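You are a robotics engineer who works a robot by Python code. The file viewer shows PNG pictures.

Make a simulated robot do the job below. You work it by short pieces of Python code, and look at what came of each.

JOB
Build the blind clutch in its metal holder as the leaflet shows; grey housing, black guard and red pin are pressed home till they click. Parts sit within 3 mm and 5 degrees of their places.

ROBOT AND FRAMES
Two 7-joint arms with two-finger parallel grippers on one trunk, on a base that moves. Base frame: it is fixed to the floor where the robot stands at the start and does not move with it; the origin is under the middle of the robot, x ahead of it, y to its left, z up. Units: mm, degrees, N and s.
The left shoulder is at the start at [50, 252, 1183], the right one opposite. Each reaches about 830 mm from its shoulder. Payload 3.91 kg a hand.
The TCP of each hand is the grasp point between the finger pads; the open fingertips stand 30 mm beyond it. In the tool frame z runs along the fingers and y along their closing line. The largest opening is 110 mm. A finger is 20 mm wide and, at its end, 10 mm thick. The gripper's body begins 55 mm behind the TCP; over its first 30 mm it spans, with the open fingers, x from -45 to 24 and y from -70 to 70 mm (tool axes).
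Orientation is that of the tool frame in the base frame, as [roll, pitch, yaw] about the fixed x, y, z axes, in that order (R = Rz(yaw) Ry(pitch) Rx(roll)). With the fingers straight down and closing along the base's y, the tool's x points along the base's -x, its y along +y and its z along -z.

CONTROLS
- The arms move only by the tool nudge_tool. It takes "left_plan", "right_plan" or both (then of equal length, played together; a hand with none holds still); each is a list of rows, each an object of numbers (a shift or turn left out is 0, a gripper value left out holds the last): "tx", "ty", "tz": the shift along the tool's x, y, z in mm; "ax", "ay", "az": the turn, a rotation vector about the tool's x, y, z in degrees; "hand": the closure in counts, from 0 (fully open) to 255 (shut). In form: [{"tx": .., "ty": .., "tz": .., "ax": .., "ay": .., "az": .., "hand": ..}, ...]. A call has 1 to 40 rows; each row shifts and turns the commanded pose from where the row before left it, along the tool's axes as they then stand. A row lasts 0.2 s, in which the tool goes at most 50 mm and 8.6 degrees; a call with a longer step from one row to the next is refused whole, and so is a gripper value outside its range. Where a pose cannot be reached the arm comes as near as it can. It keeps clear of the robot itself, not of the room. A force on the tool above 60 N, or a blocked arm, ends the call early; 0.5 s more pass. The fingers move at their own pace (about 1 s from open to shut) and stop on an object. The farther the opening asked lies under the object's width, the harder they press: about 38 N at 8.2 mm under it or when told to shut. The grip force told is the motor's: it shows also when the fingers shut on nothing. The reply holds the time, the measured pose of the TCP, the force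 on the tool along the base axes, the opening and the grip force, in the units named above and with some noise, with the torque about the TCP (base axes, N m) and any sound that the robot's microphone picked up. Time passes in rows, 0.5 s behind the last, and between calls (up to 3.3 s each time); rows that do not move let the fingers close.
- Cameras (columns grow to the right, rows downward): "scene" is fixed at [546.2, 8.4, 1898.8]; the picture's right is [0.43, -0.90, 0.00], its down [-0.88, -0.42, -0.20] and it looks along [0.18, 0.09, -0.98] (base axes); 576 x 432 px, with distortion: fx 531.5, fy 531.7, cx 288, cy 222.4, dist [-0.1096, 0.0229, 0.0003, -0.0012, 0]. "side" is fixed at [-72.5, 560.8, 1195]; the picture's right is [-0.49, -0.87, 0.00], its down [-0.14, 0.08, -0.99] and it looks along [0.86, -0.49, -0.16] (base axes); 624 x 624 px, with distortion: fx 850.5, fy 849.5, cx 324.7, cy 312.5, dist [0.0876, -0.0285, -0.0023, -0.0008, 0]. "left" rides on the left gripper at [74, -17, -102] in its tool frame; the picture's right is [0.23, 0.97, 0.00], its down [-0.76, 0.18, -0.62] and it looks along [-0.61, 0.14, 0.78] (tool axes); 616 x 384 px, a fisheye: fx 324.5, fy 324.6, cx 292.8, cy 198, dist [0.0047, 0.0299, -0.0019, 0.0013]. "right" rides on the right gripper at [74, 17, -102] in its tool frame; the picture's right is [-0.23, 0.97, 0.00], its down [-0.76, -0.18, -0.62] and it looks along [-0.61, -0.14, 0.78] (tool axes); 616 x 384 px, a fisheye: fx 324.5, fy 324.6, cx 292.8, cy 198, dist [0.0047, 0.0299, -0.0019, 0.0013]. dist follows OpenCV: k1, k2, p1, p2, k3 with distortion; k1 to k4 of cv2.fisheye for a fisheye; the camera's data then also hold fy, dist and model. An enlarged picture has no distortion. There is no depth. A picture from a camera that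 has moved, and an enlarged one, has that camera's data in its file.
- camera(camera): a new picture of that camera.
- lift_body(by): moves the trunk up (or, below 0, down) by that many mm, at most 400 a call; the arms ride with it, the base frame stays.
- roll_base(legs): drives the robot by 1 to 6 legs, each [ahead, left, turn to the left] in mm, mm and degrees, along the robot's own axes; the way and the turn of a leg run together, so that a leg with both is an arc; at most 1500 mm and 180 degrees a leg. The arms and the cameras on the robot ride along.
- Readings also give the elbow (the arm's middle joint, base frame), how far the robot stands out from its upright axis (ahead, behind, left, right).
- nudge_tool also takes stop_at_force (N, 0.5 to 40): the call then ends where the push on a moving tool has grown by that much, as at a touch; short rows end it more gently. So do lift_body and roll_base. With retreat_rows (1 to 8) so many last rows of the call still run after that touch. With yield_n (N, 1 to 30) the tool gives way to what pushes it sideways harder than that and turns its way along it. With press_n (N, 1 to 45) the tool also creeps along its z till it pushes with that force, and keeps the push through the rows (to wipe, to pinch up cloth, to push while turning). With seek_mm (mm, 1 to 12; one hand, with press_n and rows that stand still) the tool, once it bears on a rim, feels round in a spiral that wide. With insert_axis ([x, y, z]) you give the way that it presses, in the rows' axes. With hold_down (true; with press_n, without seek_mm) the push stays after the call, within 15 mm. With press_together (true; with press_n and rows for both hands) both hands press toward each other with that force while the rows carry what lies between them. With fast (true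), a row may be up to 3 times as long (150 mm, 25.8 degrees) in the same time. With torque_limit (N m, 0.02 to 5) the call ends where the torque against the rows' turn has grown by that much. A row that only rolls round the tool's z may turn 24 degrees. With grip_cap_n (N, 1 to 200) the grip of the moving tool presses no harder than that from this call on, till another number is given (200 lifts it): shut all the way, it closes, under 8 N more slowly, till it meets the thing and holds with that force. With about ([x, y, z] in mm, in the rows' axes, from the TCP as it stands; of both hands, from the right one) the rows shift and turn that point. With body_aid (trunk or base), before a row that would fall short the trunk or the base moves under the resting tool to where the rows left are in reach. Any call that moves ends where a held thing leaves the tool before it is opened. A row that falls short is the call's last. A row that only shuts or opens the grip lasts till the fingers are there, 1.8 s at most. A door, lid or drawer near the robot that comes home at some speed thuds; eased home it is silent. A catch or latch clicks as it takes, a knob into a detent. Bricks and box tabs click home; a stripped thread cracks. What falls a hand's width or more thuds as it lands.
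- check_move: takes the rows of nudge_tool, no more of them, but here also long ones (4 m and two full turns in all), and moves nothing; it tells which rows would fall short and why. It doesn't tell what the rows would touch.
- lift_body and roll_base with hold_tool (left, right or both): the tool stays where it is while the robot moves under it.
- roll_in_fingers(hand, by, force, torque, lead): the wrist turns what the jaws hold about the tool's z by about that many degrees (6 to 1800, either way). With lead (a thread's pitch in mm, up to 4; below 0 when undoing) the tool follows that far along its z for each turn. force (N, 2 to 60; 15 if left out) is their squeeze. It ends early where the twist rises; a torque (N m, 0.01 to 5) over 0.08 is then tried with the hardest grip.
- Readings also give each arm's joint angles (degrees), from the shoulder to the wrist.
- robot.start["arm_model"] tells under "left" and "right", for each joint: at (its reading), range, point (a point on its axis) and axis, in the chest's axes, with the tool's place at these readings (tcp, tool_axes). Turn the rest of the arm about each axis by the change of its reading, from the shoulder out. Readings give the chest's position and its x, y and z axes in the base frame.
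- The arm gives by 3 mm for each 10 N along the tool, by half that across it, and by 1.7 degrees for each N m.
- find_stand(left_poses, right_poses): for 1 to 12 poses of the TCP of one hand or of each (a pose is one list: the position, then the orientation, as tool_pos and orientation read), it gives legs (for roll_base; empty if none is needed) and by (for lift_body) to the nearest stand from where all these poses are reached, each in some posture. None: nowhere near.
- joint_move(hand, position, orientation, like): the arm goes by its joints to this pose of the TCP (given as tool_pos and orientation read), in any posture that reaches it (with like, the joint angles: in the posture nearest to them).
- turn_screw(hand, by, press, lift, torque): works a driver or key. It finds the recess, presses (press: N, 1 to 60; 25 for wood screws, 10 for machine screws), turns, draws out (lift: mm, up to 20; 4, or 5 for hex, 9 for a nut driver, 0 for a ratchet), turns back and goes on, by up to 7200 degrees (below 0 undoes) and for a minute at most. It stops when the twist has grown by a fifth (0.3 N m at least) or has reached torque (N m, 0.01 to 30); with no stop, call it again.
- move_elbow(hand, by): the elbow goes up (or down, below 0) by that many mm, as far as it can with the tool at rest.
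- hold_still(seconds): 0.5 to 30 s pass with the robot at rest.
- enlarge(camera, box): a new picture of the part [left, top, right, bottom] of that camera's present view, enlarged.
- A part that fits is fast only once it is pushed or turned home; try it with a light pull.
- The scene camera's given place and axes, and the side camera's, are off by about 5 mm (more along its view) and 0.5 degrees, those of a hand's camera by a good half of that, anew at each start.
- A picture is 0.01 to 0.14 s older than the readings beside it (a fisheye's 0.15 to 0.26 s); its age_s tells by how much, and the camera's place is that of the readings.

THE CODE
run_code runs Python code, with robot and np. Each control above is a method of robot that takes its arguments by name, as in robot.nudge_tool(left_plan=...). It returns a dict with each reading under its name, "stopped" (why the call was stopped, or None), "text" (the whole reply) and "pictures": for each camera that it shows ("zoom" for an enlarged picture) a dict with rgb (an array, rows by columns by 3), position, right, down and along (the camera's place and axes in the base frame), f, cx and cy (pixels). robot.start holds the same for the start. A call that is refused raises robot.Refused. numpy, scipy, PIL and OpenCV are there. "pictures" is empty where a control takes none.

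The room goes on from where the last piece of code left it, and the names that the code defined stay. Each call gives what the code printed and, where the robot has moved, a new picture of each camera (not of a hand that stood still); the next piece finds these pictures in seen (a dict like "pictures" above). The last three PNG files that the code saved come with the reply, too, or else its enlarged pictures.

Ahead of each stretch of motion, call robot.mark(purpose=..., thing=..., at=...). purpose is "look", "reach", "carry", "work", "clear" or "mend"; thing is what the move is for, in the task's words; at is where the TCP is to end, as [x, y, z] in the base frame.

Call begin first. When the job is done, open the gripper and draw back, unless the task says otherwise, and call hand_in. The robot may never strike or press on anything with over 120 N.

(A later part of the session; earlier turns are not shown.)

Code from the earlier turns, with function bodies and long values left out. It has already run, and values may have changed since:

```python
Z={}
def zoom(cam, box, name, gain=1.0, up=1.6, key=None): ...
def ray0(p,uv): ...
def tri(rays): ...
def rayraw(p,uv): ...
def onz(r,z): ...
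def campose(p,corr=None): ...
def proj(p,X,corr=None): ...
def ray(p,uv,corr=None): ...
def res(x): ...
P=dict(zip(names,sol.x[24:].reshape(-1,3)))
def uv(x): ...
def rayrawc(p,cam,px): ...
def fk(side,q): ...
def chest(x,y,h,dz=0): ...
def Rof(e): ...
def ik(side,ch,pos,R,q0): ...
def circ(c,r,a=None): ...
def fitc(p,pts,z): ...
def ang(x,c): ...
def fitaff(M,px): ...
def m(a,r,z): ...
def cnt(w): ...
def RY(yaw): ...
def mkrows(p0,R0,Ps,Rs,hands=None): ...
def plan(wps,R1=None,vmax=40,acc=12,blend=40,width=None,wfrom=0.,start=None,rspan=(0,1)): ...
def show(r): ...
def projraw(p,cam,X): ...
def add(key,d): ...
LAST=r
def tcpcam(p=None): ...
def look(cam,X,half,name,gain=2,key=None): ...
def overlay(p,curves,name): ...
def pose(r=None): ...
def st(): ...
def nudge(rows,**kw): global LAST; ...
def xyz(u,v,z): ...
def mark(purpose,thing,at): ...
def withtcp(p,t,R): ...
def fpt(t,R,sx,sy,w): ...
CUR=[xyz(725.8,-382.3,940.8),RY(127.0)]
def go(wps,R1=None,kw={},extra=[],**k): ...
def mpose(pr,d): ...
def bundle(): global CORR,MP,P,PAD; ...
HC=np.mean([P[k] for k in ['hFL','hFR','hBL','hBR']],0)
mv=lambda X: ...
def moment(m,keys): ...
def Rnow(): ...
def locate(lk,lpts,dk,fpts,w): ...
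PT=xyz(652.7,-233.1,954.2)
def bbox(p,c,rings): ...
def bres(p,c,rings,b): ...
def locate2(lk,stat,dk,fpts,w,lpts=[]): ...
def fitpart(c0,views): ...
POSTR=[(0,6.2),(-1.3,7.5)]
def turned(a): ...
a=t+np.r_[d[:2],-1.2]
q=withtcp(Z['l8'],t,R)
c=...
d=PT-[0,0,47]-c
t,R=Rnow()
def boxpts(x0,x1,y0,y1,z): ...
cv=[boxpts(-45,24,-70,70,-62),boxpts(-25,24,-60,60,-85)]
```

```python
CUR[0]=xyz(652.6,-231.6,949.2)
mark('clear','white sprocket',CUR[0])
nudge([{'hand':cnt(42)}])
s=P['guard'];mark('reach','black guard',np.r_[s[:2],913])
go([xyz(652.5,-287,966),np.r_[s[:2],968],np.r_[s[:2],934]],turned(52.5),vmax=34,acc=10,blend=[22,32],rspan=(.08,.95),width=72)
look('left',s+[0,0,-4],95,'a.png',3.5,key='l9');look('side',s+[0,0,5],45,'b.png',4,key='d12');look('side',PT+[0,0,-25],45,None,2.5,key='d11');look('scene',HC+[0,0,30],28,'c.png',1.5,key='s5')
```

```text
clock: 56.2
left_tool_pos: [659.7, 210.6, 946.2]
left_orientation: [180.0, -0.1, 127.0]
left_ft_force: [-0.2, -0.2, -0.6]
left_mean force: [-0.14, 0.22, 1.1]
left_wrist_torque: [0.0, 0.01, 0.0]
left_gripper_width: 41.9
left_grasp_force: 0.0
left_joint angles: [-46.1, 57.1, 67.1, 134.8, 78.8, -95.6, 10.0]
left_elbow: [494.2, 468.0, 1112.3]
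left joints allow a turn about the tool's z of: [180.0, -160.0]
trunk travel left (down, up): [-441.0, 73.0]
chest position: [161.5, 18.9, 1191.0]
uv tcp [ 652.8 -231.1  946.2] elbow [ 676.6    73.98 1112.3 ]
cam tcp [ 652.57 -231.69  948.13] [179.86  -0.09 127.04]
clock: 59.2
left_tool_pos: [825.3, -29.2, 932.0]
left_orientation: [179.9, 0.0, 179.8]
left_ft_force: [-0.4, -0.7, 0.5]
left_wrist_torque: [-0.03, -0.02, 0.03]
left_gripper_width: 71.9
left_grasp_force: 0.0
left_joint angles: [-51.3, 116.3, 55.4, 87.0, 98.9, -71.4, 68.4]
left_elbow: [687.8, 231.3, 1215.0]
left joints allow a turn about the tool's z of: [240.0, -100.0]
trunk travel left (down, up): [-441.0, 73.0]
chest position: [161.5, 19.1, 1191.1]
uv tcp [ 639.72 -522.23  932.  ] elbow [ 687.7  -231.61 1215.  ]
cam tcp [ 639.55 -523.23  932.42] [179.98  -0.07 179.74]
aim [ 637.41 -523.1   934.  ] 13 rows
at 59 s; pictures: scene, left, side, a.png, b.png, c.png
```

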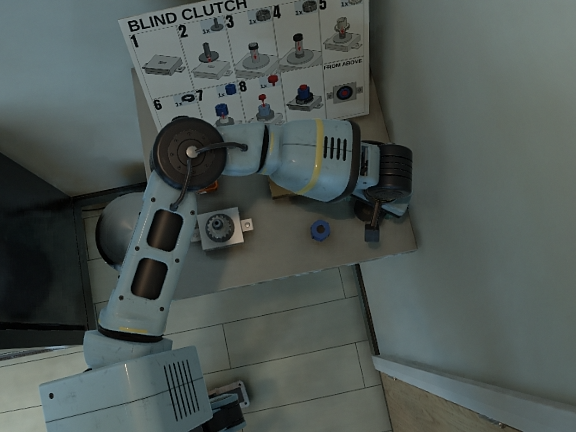

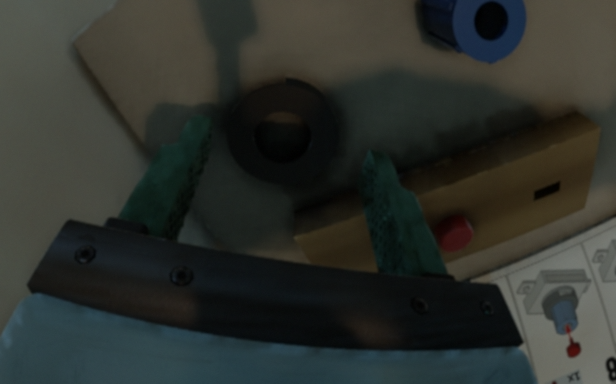

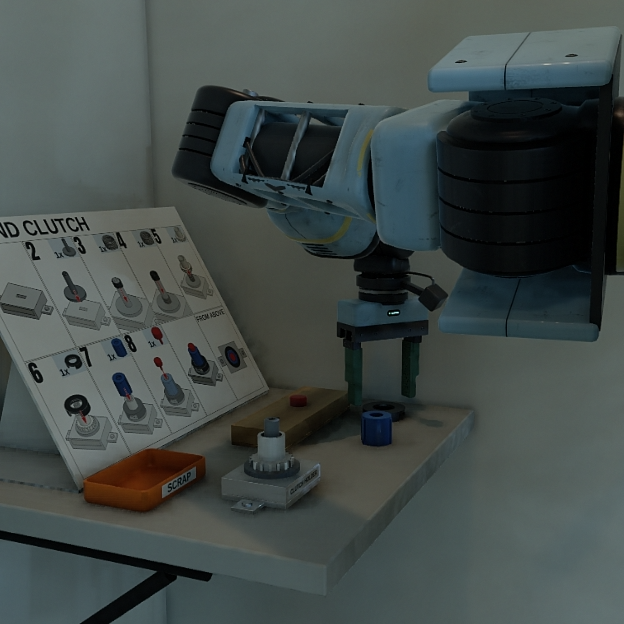

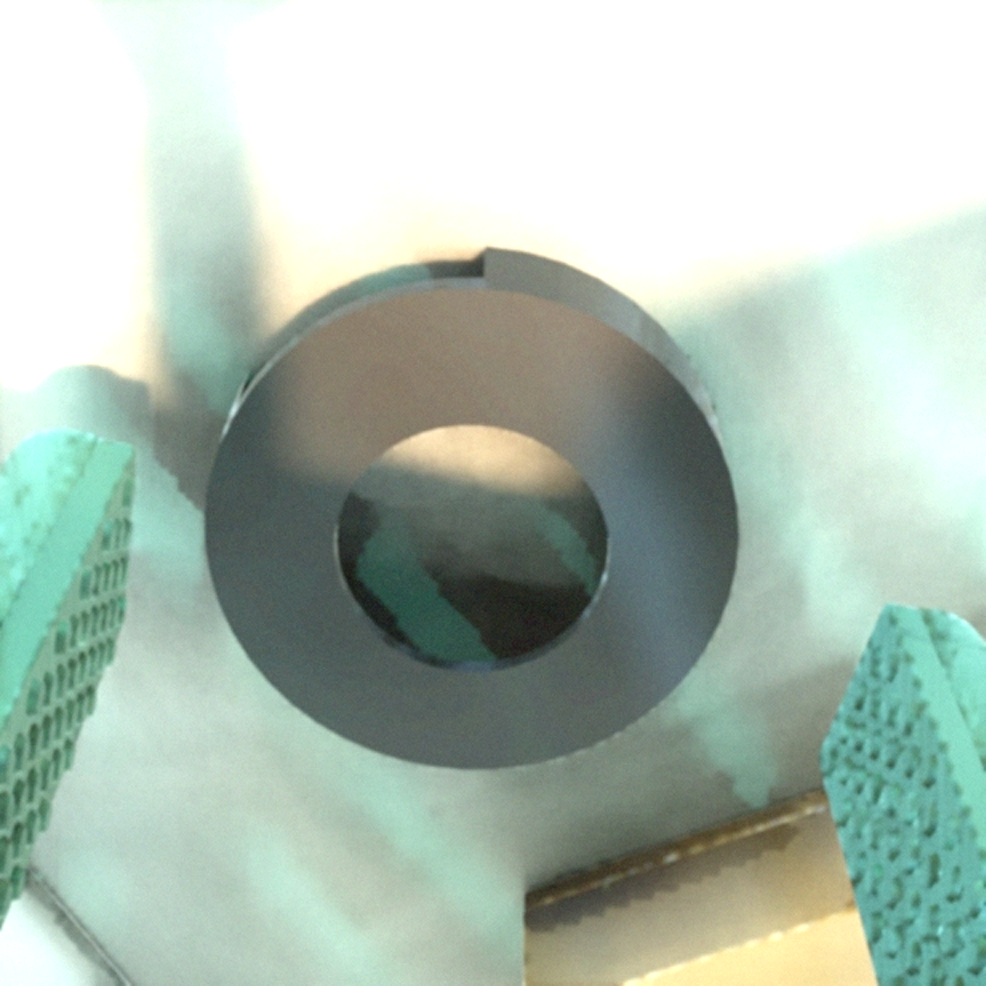

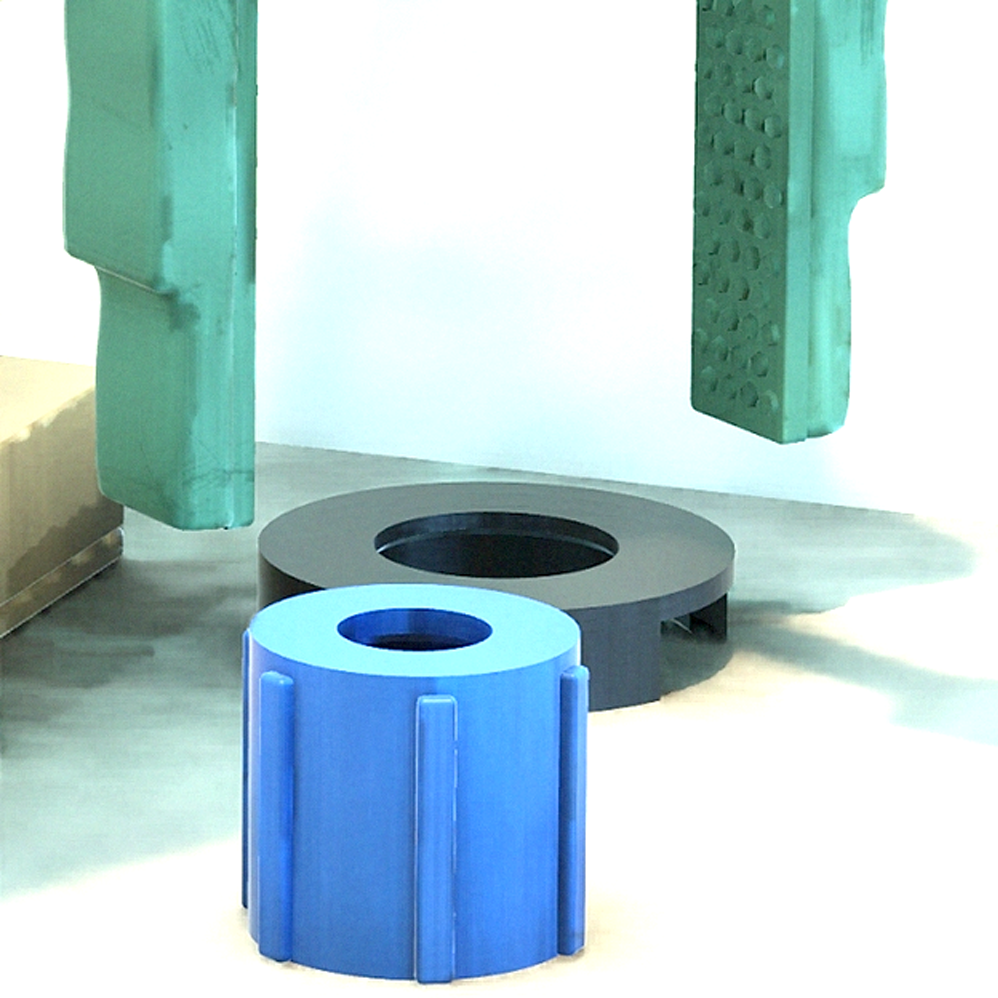

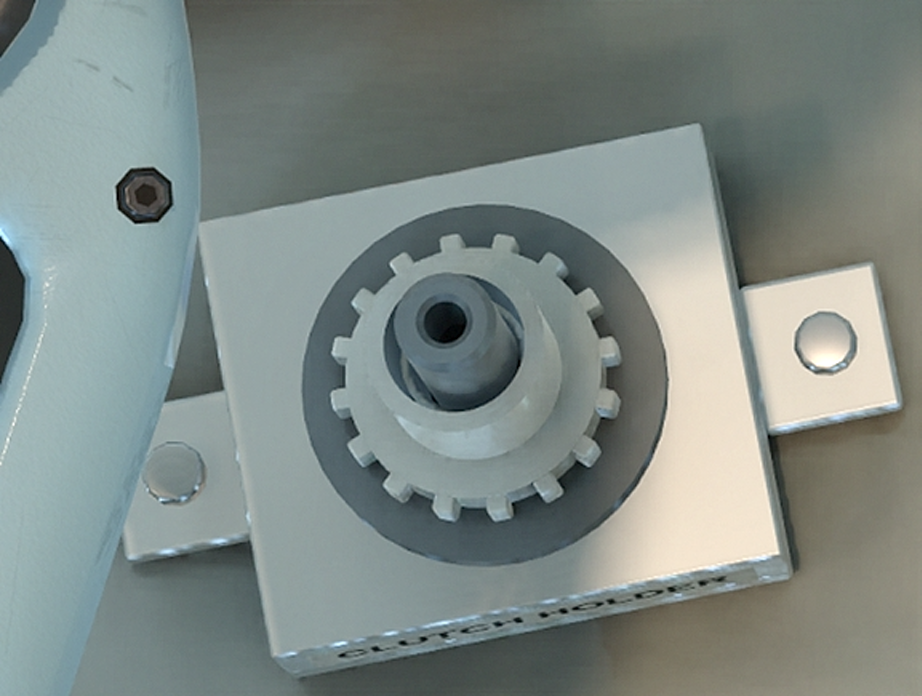

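```python
t,R=locate2('l9',[(P['guard'],[(0,27.8)],(205,290,738,769)),(P['guard'],[(0,14.25)],(333,424,610,672))],'d12',[((253,525),1,1),((783,444),1,-1),((691,407),-1,-1)],71.9)
q=withtcp(Z['l9'],t,R)
print(ang(onz(ray(q,(486,247)),880),P['guard']),ang(onz(ray(q,(484,278)),890.3),P['guard']),ang(onz(ray(q,(243,397)),890.3),P['guard']))
for a in (150,152,154,208,212,216): print(a,proj(Z['d12'],circ(P['guard']-[0,0,12.8],27.8,[a]))[0],proj(q,circ(P['guard']-[0,0,2.5],27.8,[a]))[0])
print(bbox(Z['d12'],P['guard'],[(0,27.8)]))
overlay(Z['d11'],[circ(PT-[0,0,16],13.55),circ(PT-[0,0,39],13.55),circ(PT-[0,0,47],28)],'a.png')
overlay(Z['s5'],[circ(PT-[0,0,16],10.5),circ(PT-[0,0,39],20),circ(PT-[0,0,47],28),circ(PT-[0,0,39],21,np.arange(0,360,22.5))],'b.png')
```

```text
tcp [ 639.47 -520.63  933.06] aim [ 637.41 -523.1   934.  ] res [-0.56 -0.83  2.56  2.95  3.12  3.68 -0.32  0.91 -3.98 -0.3  -1.   -1.62 -3.03 -1.91 -2.11  2.36  1.27]
(np.float64(152.39454717736945), np.float64(27.642648632706095)) (np.float64(152.4199229568135), np.float64(28.021004904485434)) (np.float64(-150.46436220315812), np.float64(27.805011606559983))
150 [652.71 705.07] [496.35 281.44]
152 [658.95 703.57] [486.06 280.62]
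154 [664.97 702.02] [475.76 280.16]
208 [729.61 644.68] [246.82 391.35]
212 [726.2  640.06] [237.27 406.68]
216 [721.69 635.5 ] [229.07 422.52]
[259.43 481.8  734.72 610.99]
at 59 s; pictures: a.png, b.png
```

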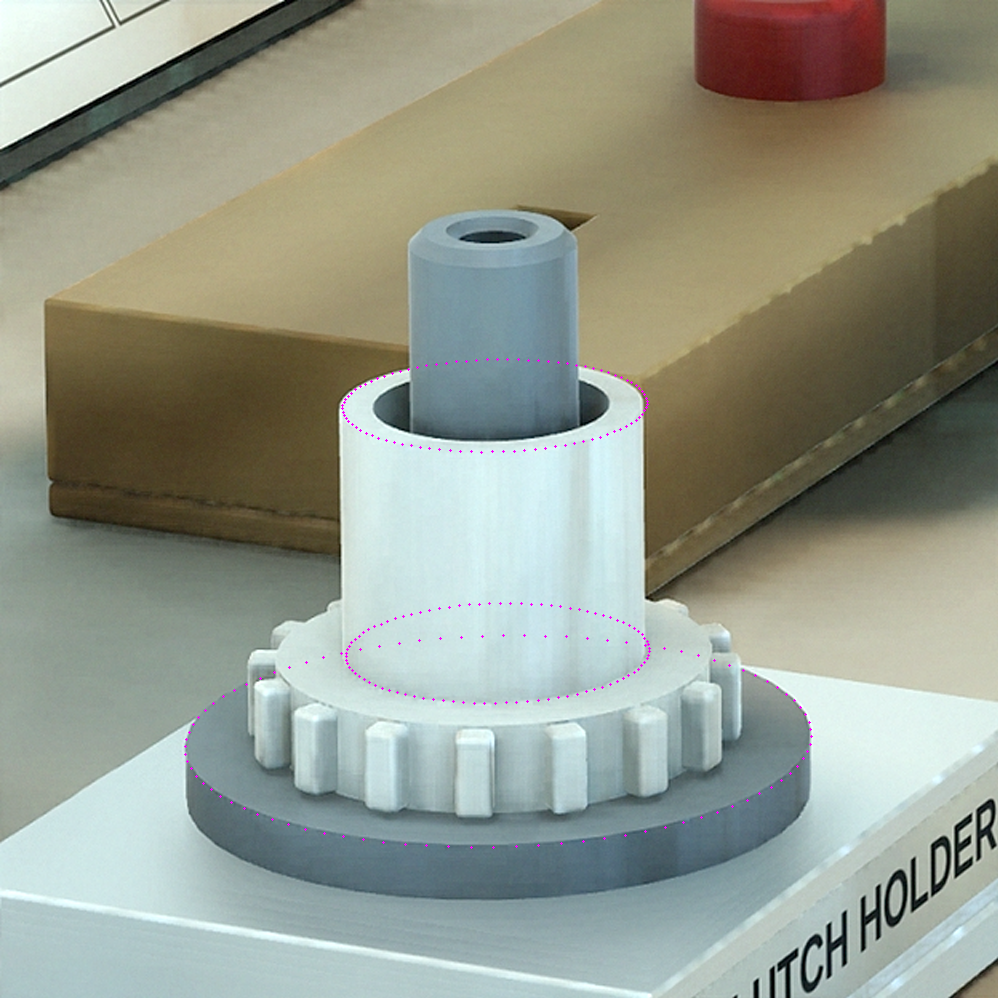

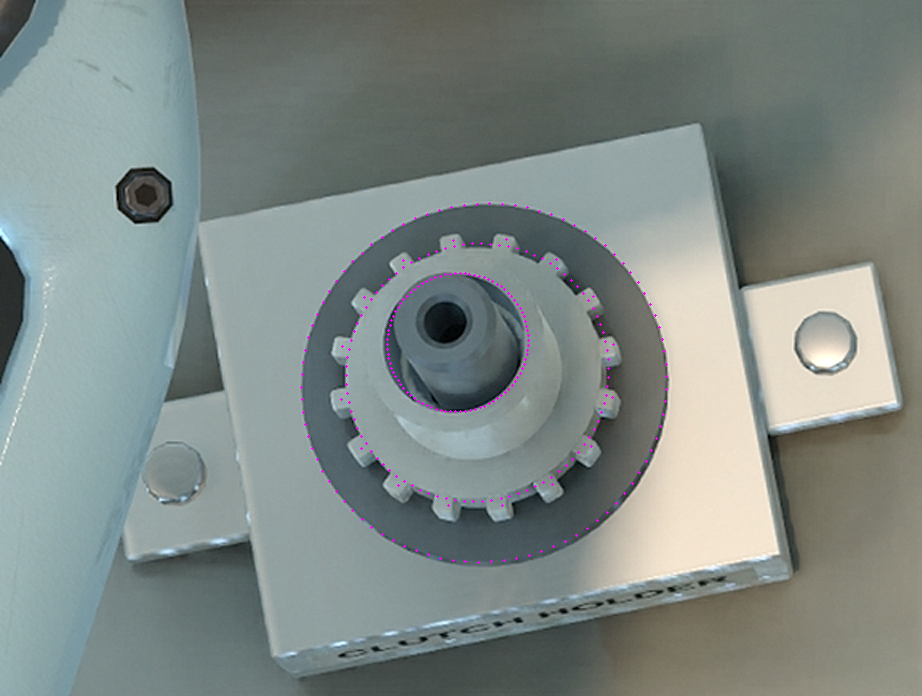

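```python
SC=xyz(652.8,-232.65,938.2)
CUR[0]=t
go([np.r_[P['guard'][:2],912.3]],vmax=11,acc=6,extra=[{'hand':255}],kw=dict(grip_cap_n=200))
look('left',P['guard']+[0,0,-4],110,'c.png',3.5,key='l6')
if 52<LAST['left_gripper_width']<57.5:
    mark('carry','black guard',np.r_[PT[:2],939.5])
    h=np.r_[SC[:2],0]+xyz(.7,.8,0)
    go([CUR[0]+[0,0,66],h+xyz(-3,-75,998),h+[0,0,998],h+[0,0,965]],turned(51),vmax=30,acc=7,blend=[35,30,10],rspan=(.15,.85))
    look('left',SC+[0,0,0],110,'a.png',3,key='l7');look('side',SC+[0,0,-5],50,'b.png',3,key='d10')
```

```text
clock: 61.3
left_tool_pos: [824.7, -33.5, 911.1]
left_orientation: [179.8, -0.1, 179.6]
left_ft_force: [0.0, 0.3, 0.3]
left_wrist_torque: [-0.01, 0.0, 0.03]
left_gripper_width: 54.2
left_grasp_force: 37.8
left_joint angles: [-51.0, 118.4, 51.0, 85.7, 100.6, -67.2, 68.0]
left_elbow: [691.2, 221.1, 1214.3]
left joints allow a turn about the tool's z of: [240.0, -100.0]
trunk travel left (down, up): [-441.0, 73.0]
chest position: [162.4, 19.0, 1190.5]
uv tcp [ 636.64 -525.3   911.1 ] elbow [ 684.24 -241.79 1214.3 ]
cam tcp [ 636.85 -524.63  912.18] [179.83  -0.13 179.66]
aim [ 637.41 -523.1   912.3 ] 5 rows
clock: 65.2
left_tool_pos: [660.6, 207.2, 964.5]
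left_orientation: [179.9, 0.2, 178.2]
left_ft_force: [-0.9, -0.4, 0.4]
left_wrist_torque: [0.01, 0.02, -0.03]
left_gripper_width: 54.2
left_grasp_force: 38.4
left_joint angles: [-44.0, 57.7, 69.3, 135.5, 80.9, -99.0, 62.0]
left_elbow: [498.5, 468.1, 1109.6]
left joints allow a turn about the tool's z of: [230.0, -110.0]
trunk travel left (down, up): [-441.0, 73.0]
chest position: [161.7, 18.4, 1192.0]
uv tcp [ 651.46 -234.36  964.5 ] elbow [ 680.08   71.46 1109.6 ]
cam tcp [ 650.74 -233.96  964.78] [179.94   0.2  178.14]
aim [ 653.5  -231.85  965.  ] 17 rows
at 65 s; pictures: scene, left, side, c.png, a.png, b.png
```

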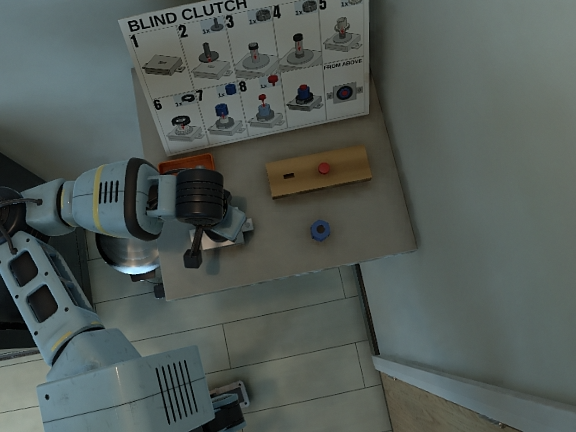

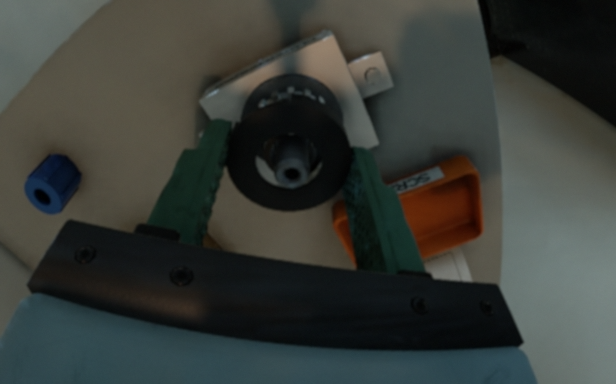

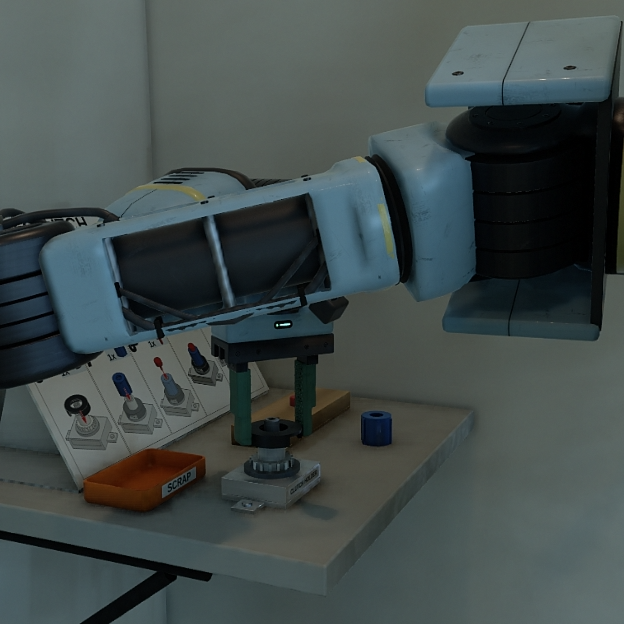

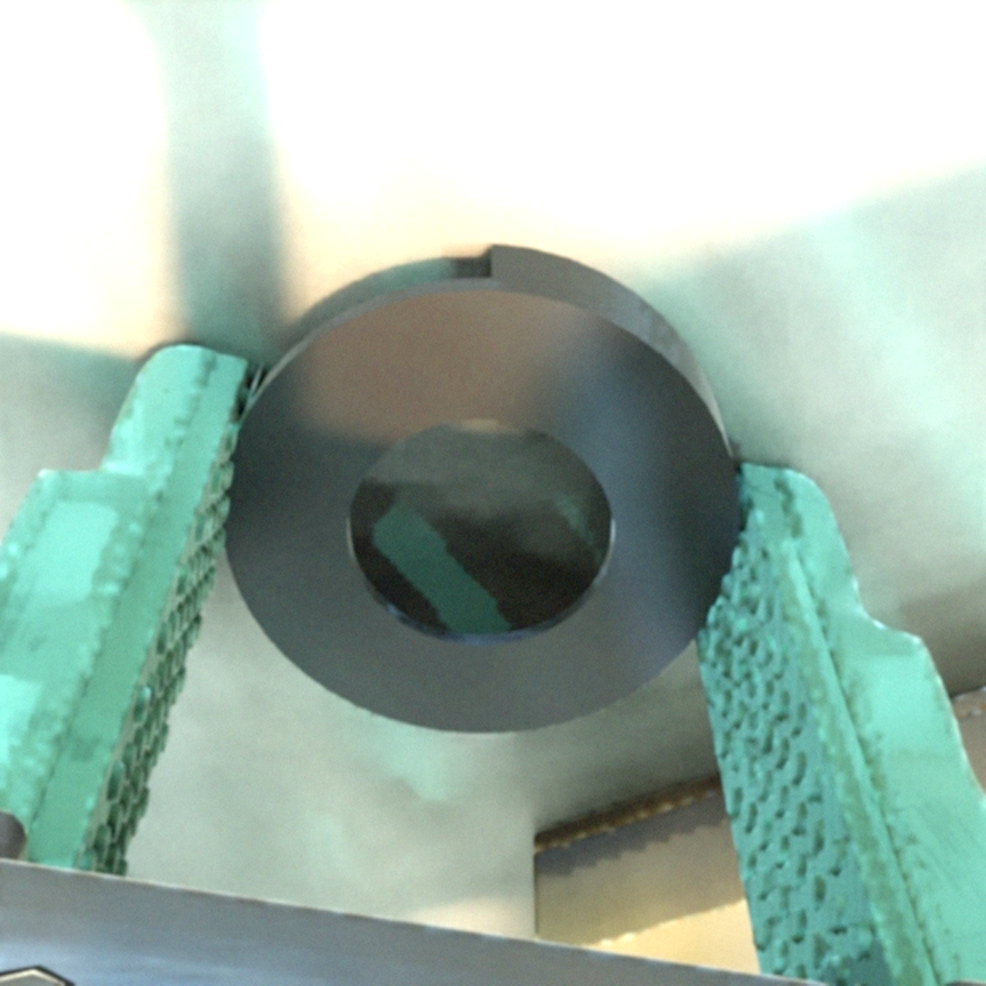

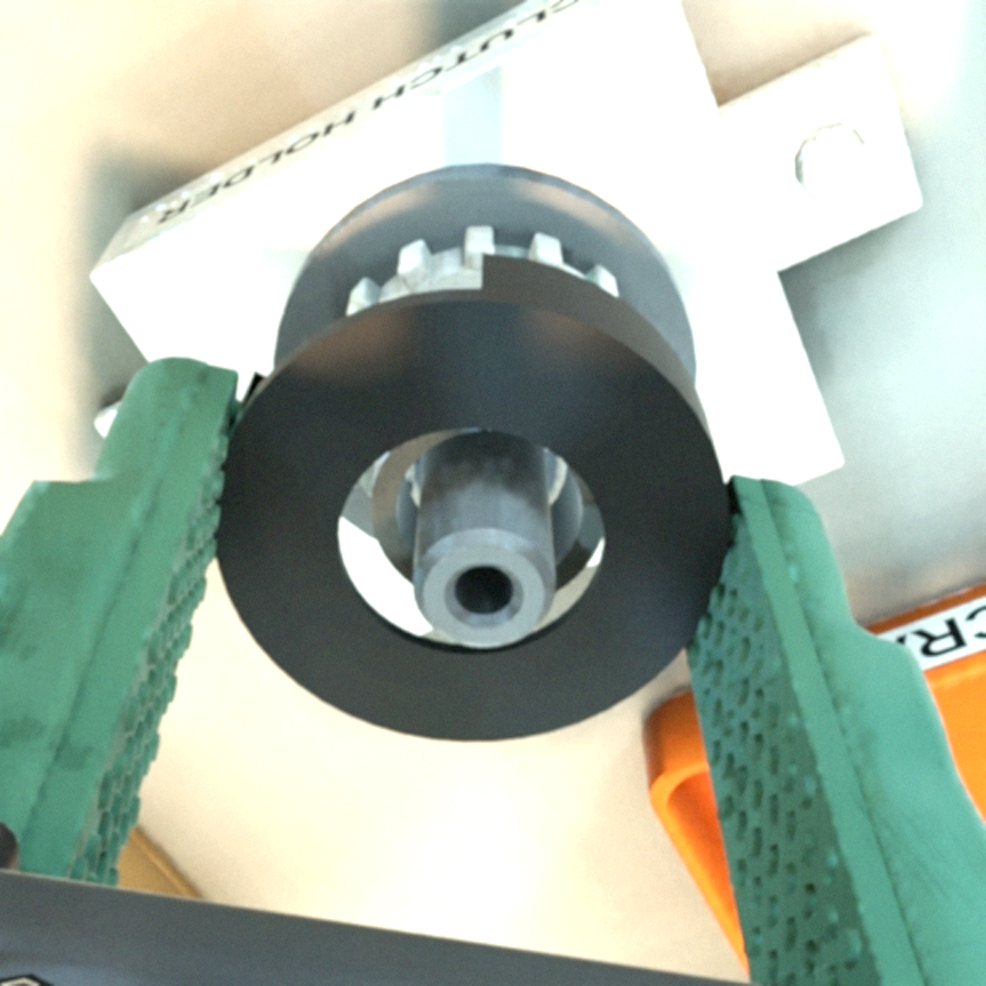

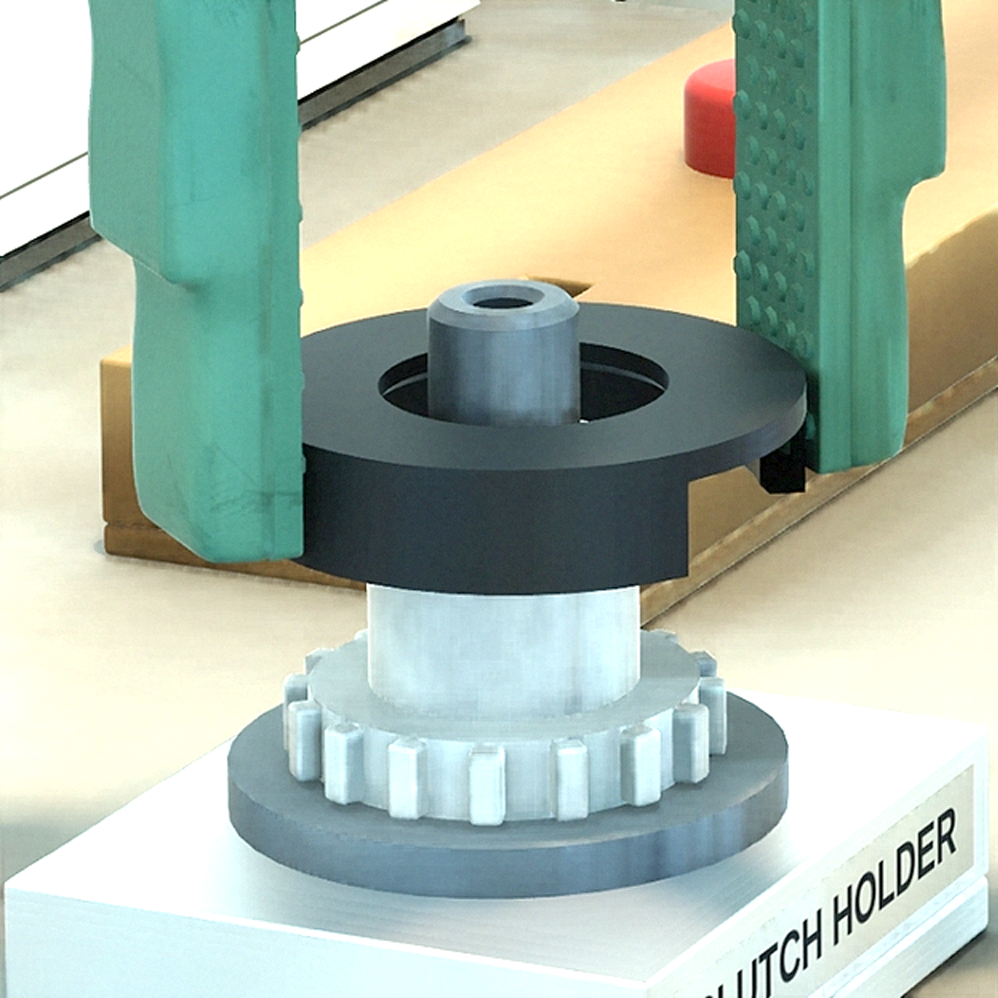

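```python
t,R=locate2('l7',[(PT,[(-47,28),(-52,28)],(None,164,696,None)),(PT,POSTR,(413,527,556,649))],'d10',[((304,555),1,1),((819,474),1,-1)],54.2,[(P['hFR'],(88,276)),(P['hBL'],(844,464))])
q=withtcp(Z['l7'],t,R)
c=fitpart(t-[0,0,32],[(q,[(12.8,27.9)],(215,301,None,742)),(q,[(12.8,14.25)],(337,428,606,None)),(Z['d10'],[(12.8,14.25)],(378,None,670,427)),(Z['d10'],[(12.8,27.9)],(None,None,807,470)),(Z['d10'],[(0,27.9)],(None,None,None,595))])
d=SC-c;print('offset',uv(d),'in hand',uv(c-t))
print(ang(onz(ray(q,(483,254)),c[2]),c),ang(onz(ray(q,(256,372)),c[2]),c))
for a in (149,151,153,208,212,216): print(a,proj(Z['d10'],circ(c,27.9,[a]))[0])
cv=[circ(c+[0,0,12.8],27.9),circ(c,27.9),circ(c+[0,0,12.8],14.25),circ(SC,13.55),circ(SC,10.5)]
overlay(q,cv,'a.png');overlay(Z['d10'],cv,'b.png')
```

```text
tcp [ 651.45 -234.17  964.83] aim [ 653.5  -231.85  965.  ] res [-0.43  3.17  0.23  3.41  0.62 -0.34  2.83  1.12 -0.06  2.59 -6.23 -0.78 -0.77 -1.66  0.43  0.31  0.28]
part [ 651.24 -234.12  932.73] res [-3.14 -2.71 -2.5   2.32 -0.17 -3.93  0.01 -3.53 -1.87 -2.7  -2.01  1.42]
offset [1.56 1.47 5.47] in hand [ -0.22   0.05 -32.1 ]
(np.float64(151.11452778518512), np.float64(27.426881359988695)) (np.float64(-147.3669115132922), np.float64(27.546497612777554))
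149 [677.98 578.94]
151 [686.32 577.02]
153 [694.44 575.01]
208 [804.65 499.02]
212 [802.92 493.03]
216 [799.85 487.12]
at 65 s; pictures: a.png, b.png
```

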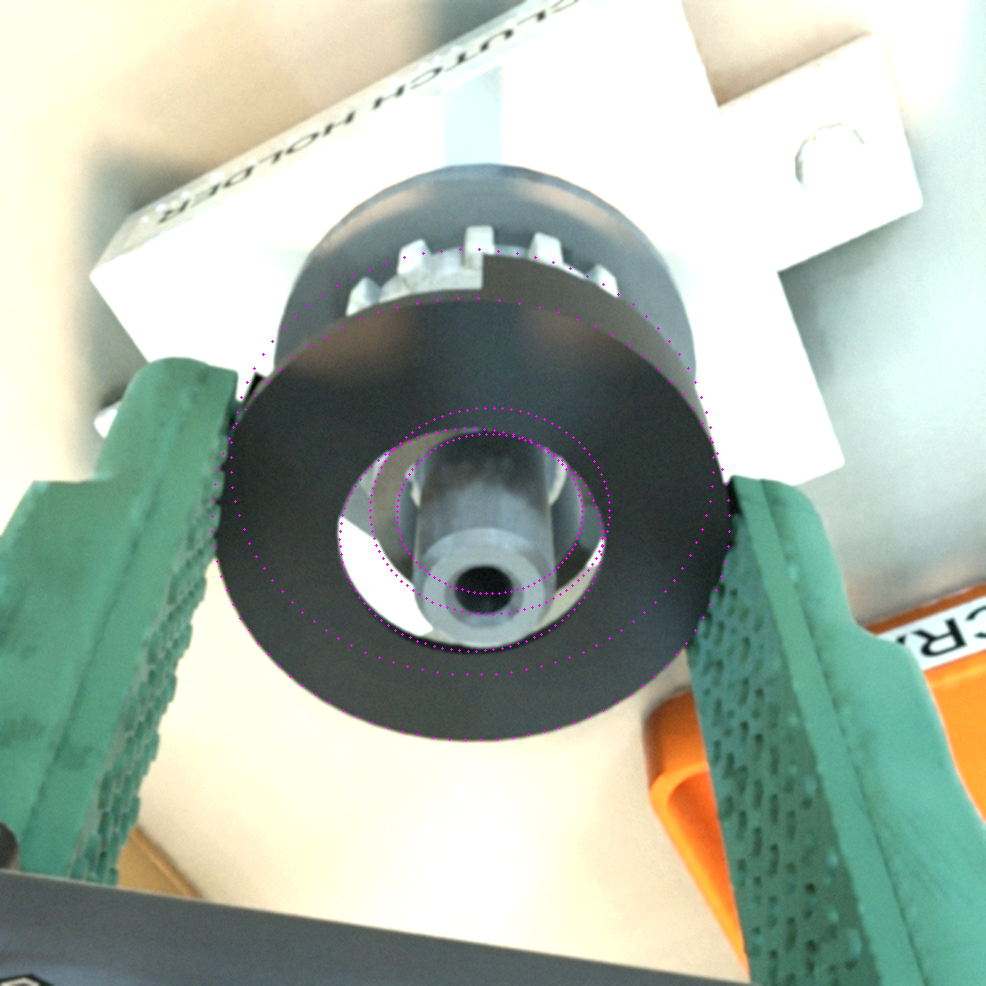

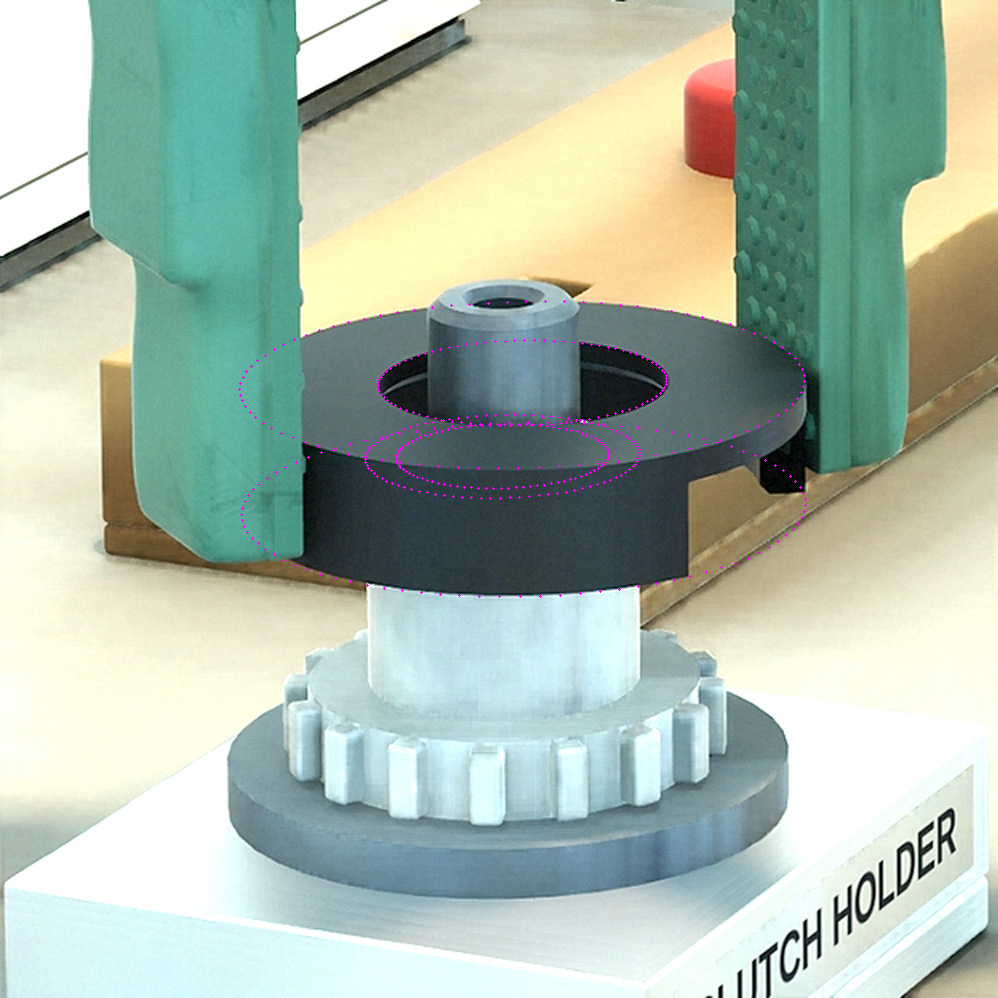

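```python
CUR[0]=t
a=t+xyz(1.6,1.35,-2)
go([a,a+xyz(0,-.2,-24.3)],turned(49.7),vmax=4.5,acc=2.5,blend=.3,rspan=(0,.3),kw=dict(stop_at_force=6))
look('left',PT+[0,0,-30],110,'a.png',2.5,key='l8');look('side',PT+[0,0,-25],45,'b.png',3,key='d11')
```

```text
clock: 67.0
left_tool_pos: [660.9, 210.0, 939.5]
left_orientation: [-180.0, 0.2, 177.0]
left_ft_force: [-1.1, -2.6, 0.4]
left_wrist_torque: [0.05, 0.12, -0.02]
left_gripper_width: 54.2
left_grasp_force: 38.3
left_joint angles: [-44.7, 56.9, 64.7, 134.4, 77.3, -95.0, 59.8]
left_elbow: [495.3, 467.4, 1107.2]
left joints allow a turn about the tool's z of: [230.0, -110.0]
trunk travel left (down, up): [-441.0, 73.0]
chest position: [161.5, 18.3, 1192.0]
heard: snap
uv tcp [ 653.39 -232.31  939.5 ] elbow [ 677.11   72.84 1107.2 ]
cam tcp [ 653.23 -234.28  939.41] [-179.84    0.04  177.03]
aim [ 653.05 -233.02  938.53] 8 rows
at 67 s; pictures: scene, left, side, a.png, b.png
```

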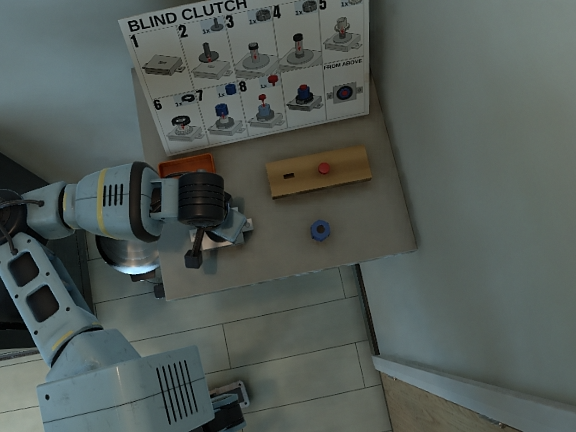

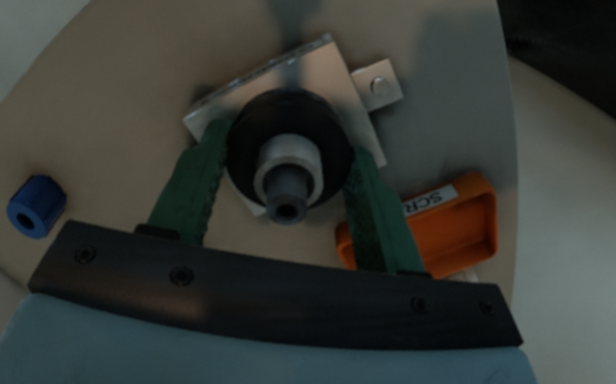

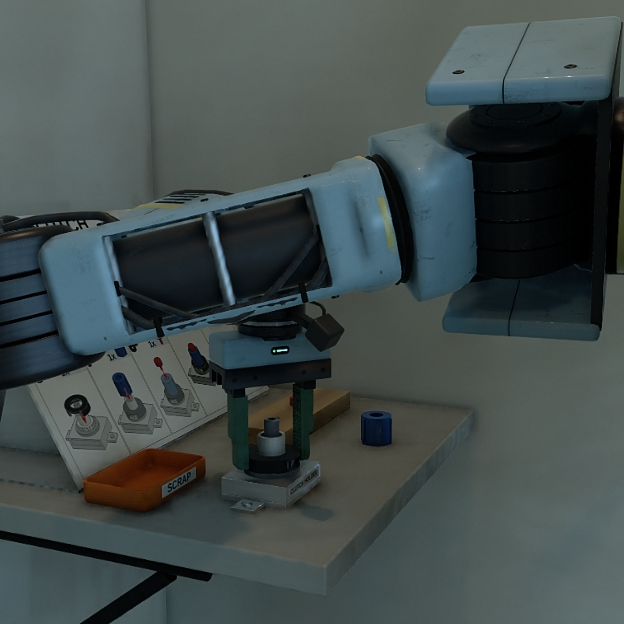

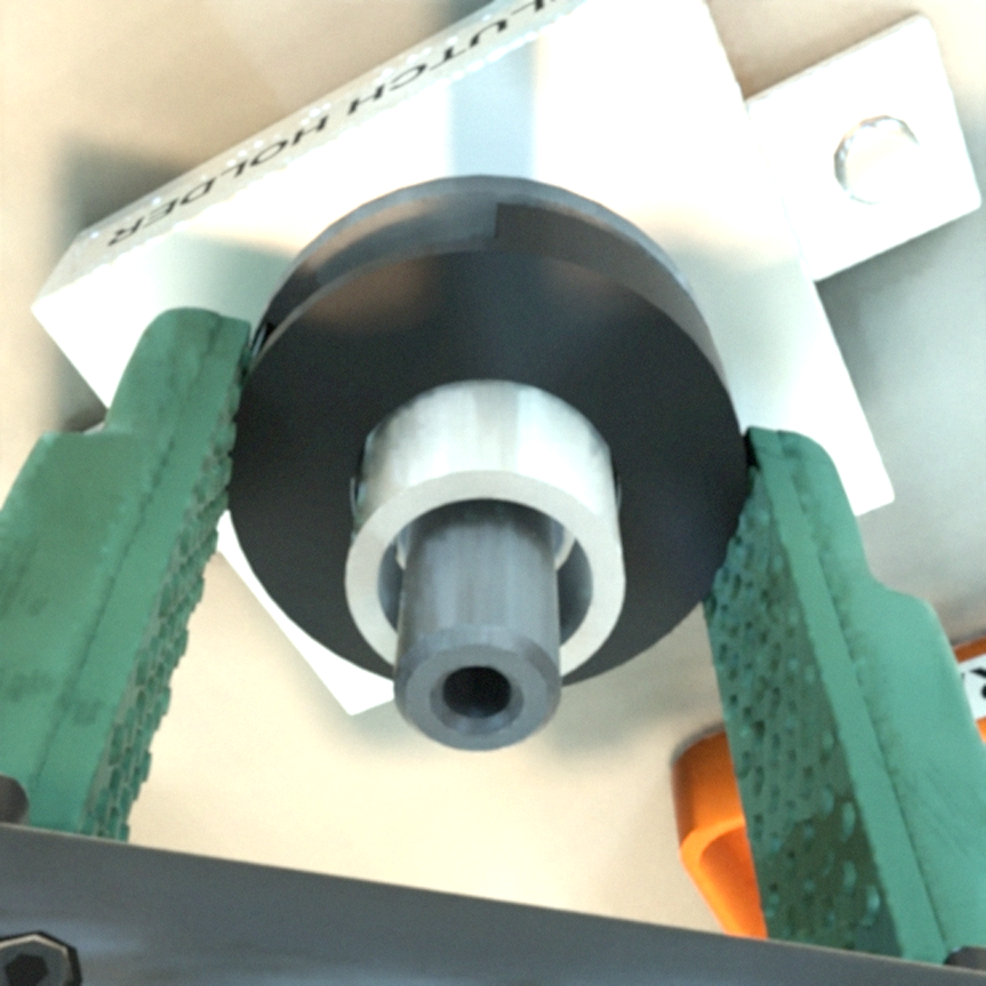

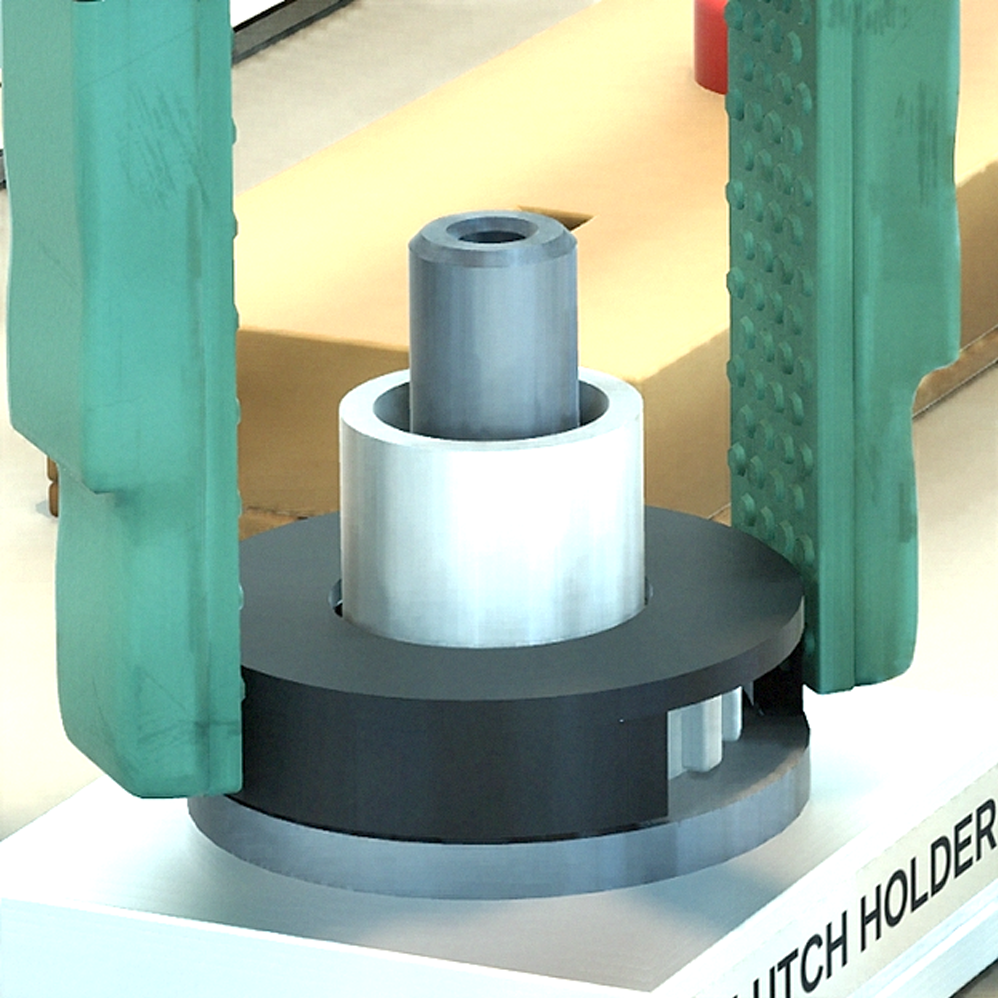

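```python
mark('work','black guard',CUR[0])
r=nudge([{'tz':2.0}]*3)
print()
r=nudge([{'tz':-3},{'tz':-3},{'tz':-1.6},{},{}])
look('side',PT+[0,0,-25],45,'b.png',3,key='d11')
```

```text
clock: 67.8
left_tool_pos: [660.6, 209.6, 939.0]
left_orientation: [179.9, 0.2, 177.0]
left_ft_force: [-1.3, 0.2, 16.9]
left_wrist_torque: [0.07, 0.09, 0.0]
left_gripper_width: 54.2
left_grasp_force: 38.0
left_joint angles: [-44.6, 57.2, 64.4, 134.2, 77.1, -94.9, 59.8]
left_elbow: [495.4, 469.1, 1109.5]
left joints allow a turn about the tool's z of: [230.0, -120.0]
trunk travel left (down, up): [-441.0, 73.0]
chest position: [159.6, 19.3, 1190.7]
uv tcp [ 652.91 -232.45  939.  ] elbow [ 678.22   74.13 1109.5 ]
cam tcp [ 652.84 -234.31  938.93] [-179.96    0.03  176.96]

clock: 68.9
left_tool_pos: [660.7, 209.6, 939.1]
left_orientation: [179.8, 0.1, 176.9]
left_ft_force: [0.9, -1.2, -3.3]
left_mean force: [0.19, -1.69, -2.76]
left_wrist_torque: [0.04, 0.04, 0.0]
left_gripper_width: 54.1
left_grasp_force: 37.6
left_joint angles: [-44.5, 57.1, 64.5, 134.5, 77.2, -95.2, 59.9]
left_elbow: [495.4, 471.4, 1110.7]
left joints allow a turn about the tool's z of: [230.0, -110.0]
trunk travel left (down, up): [-441.0, 73.0]
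chest position: [160.8, 20.7, 1189.7]
uv tcp [ 652.99 -232.51  939.1 ] elbow [ 679.61   75.97 1110.7 ]
cam tcp [ 653.41 -234.7   938.23] [179.87   0.07 176.92]
at 69 s; pictures: scene, side, b.png
```

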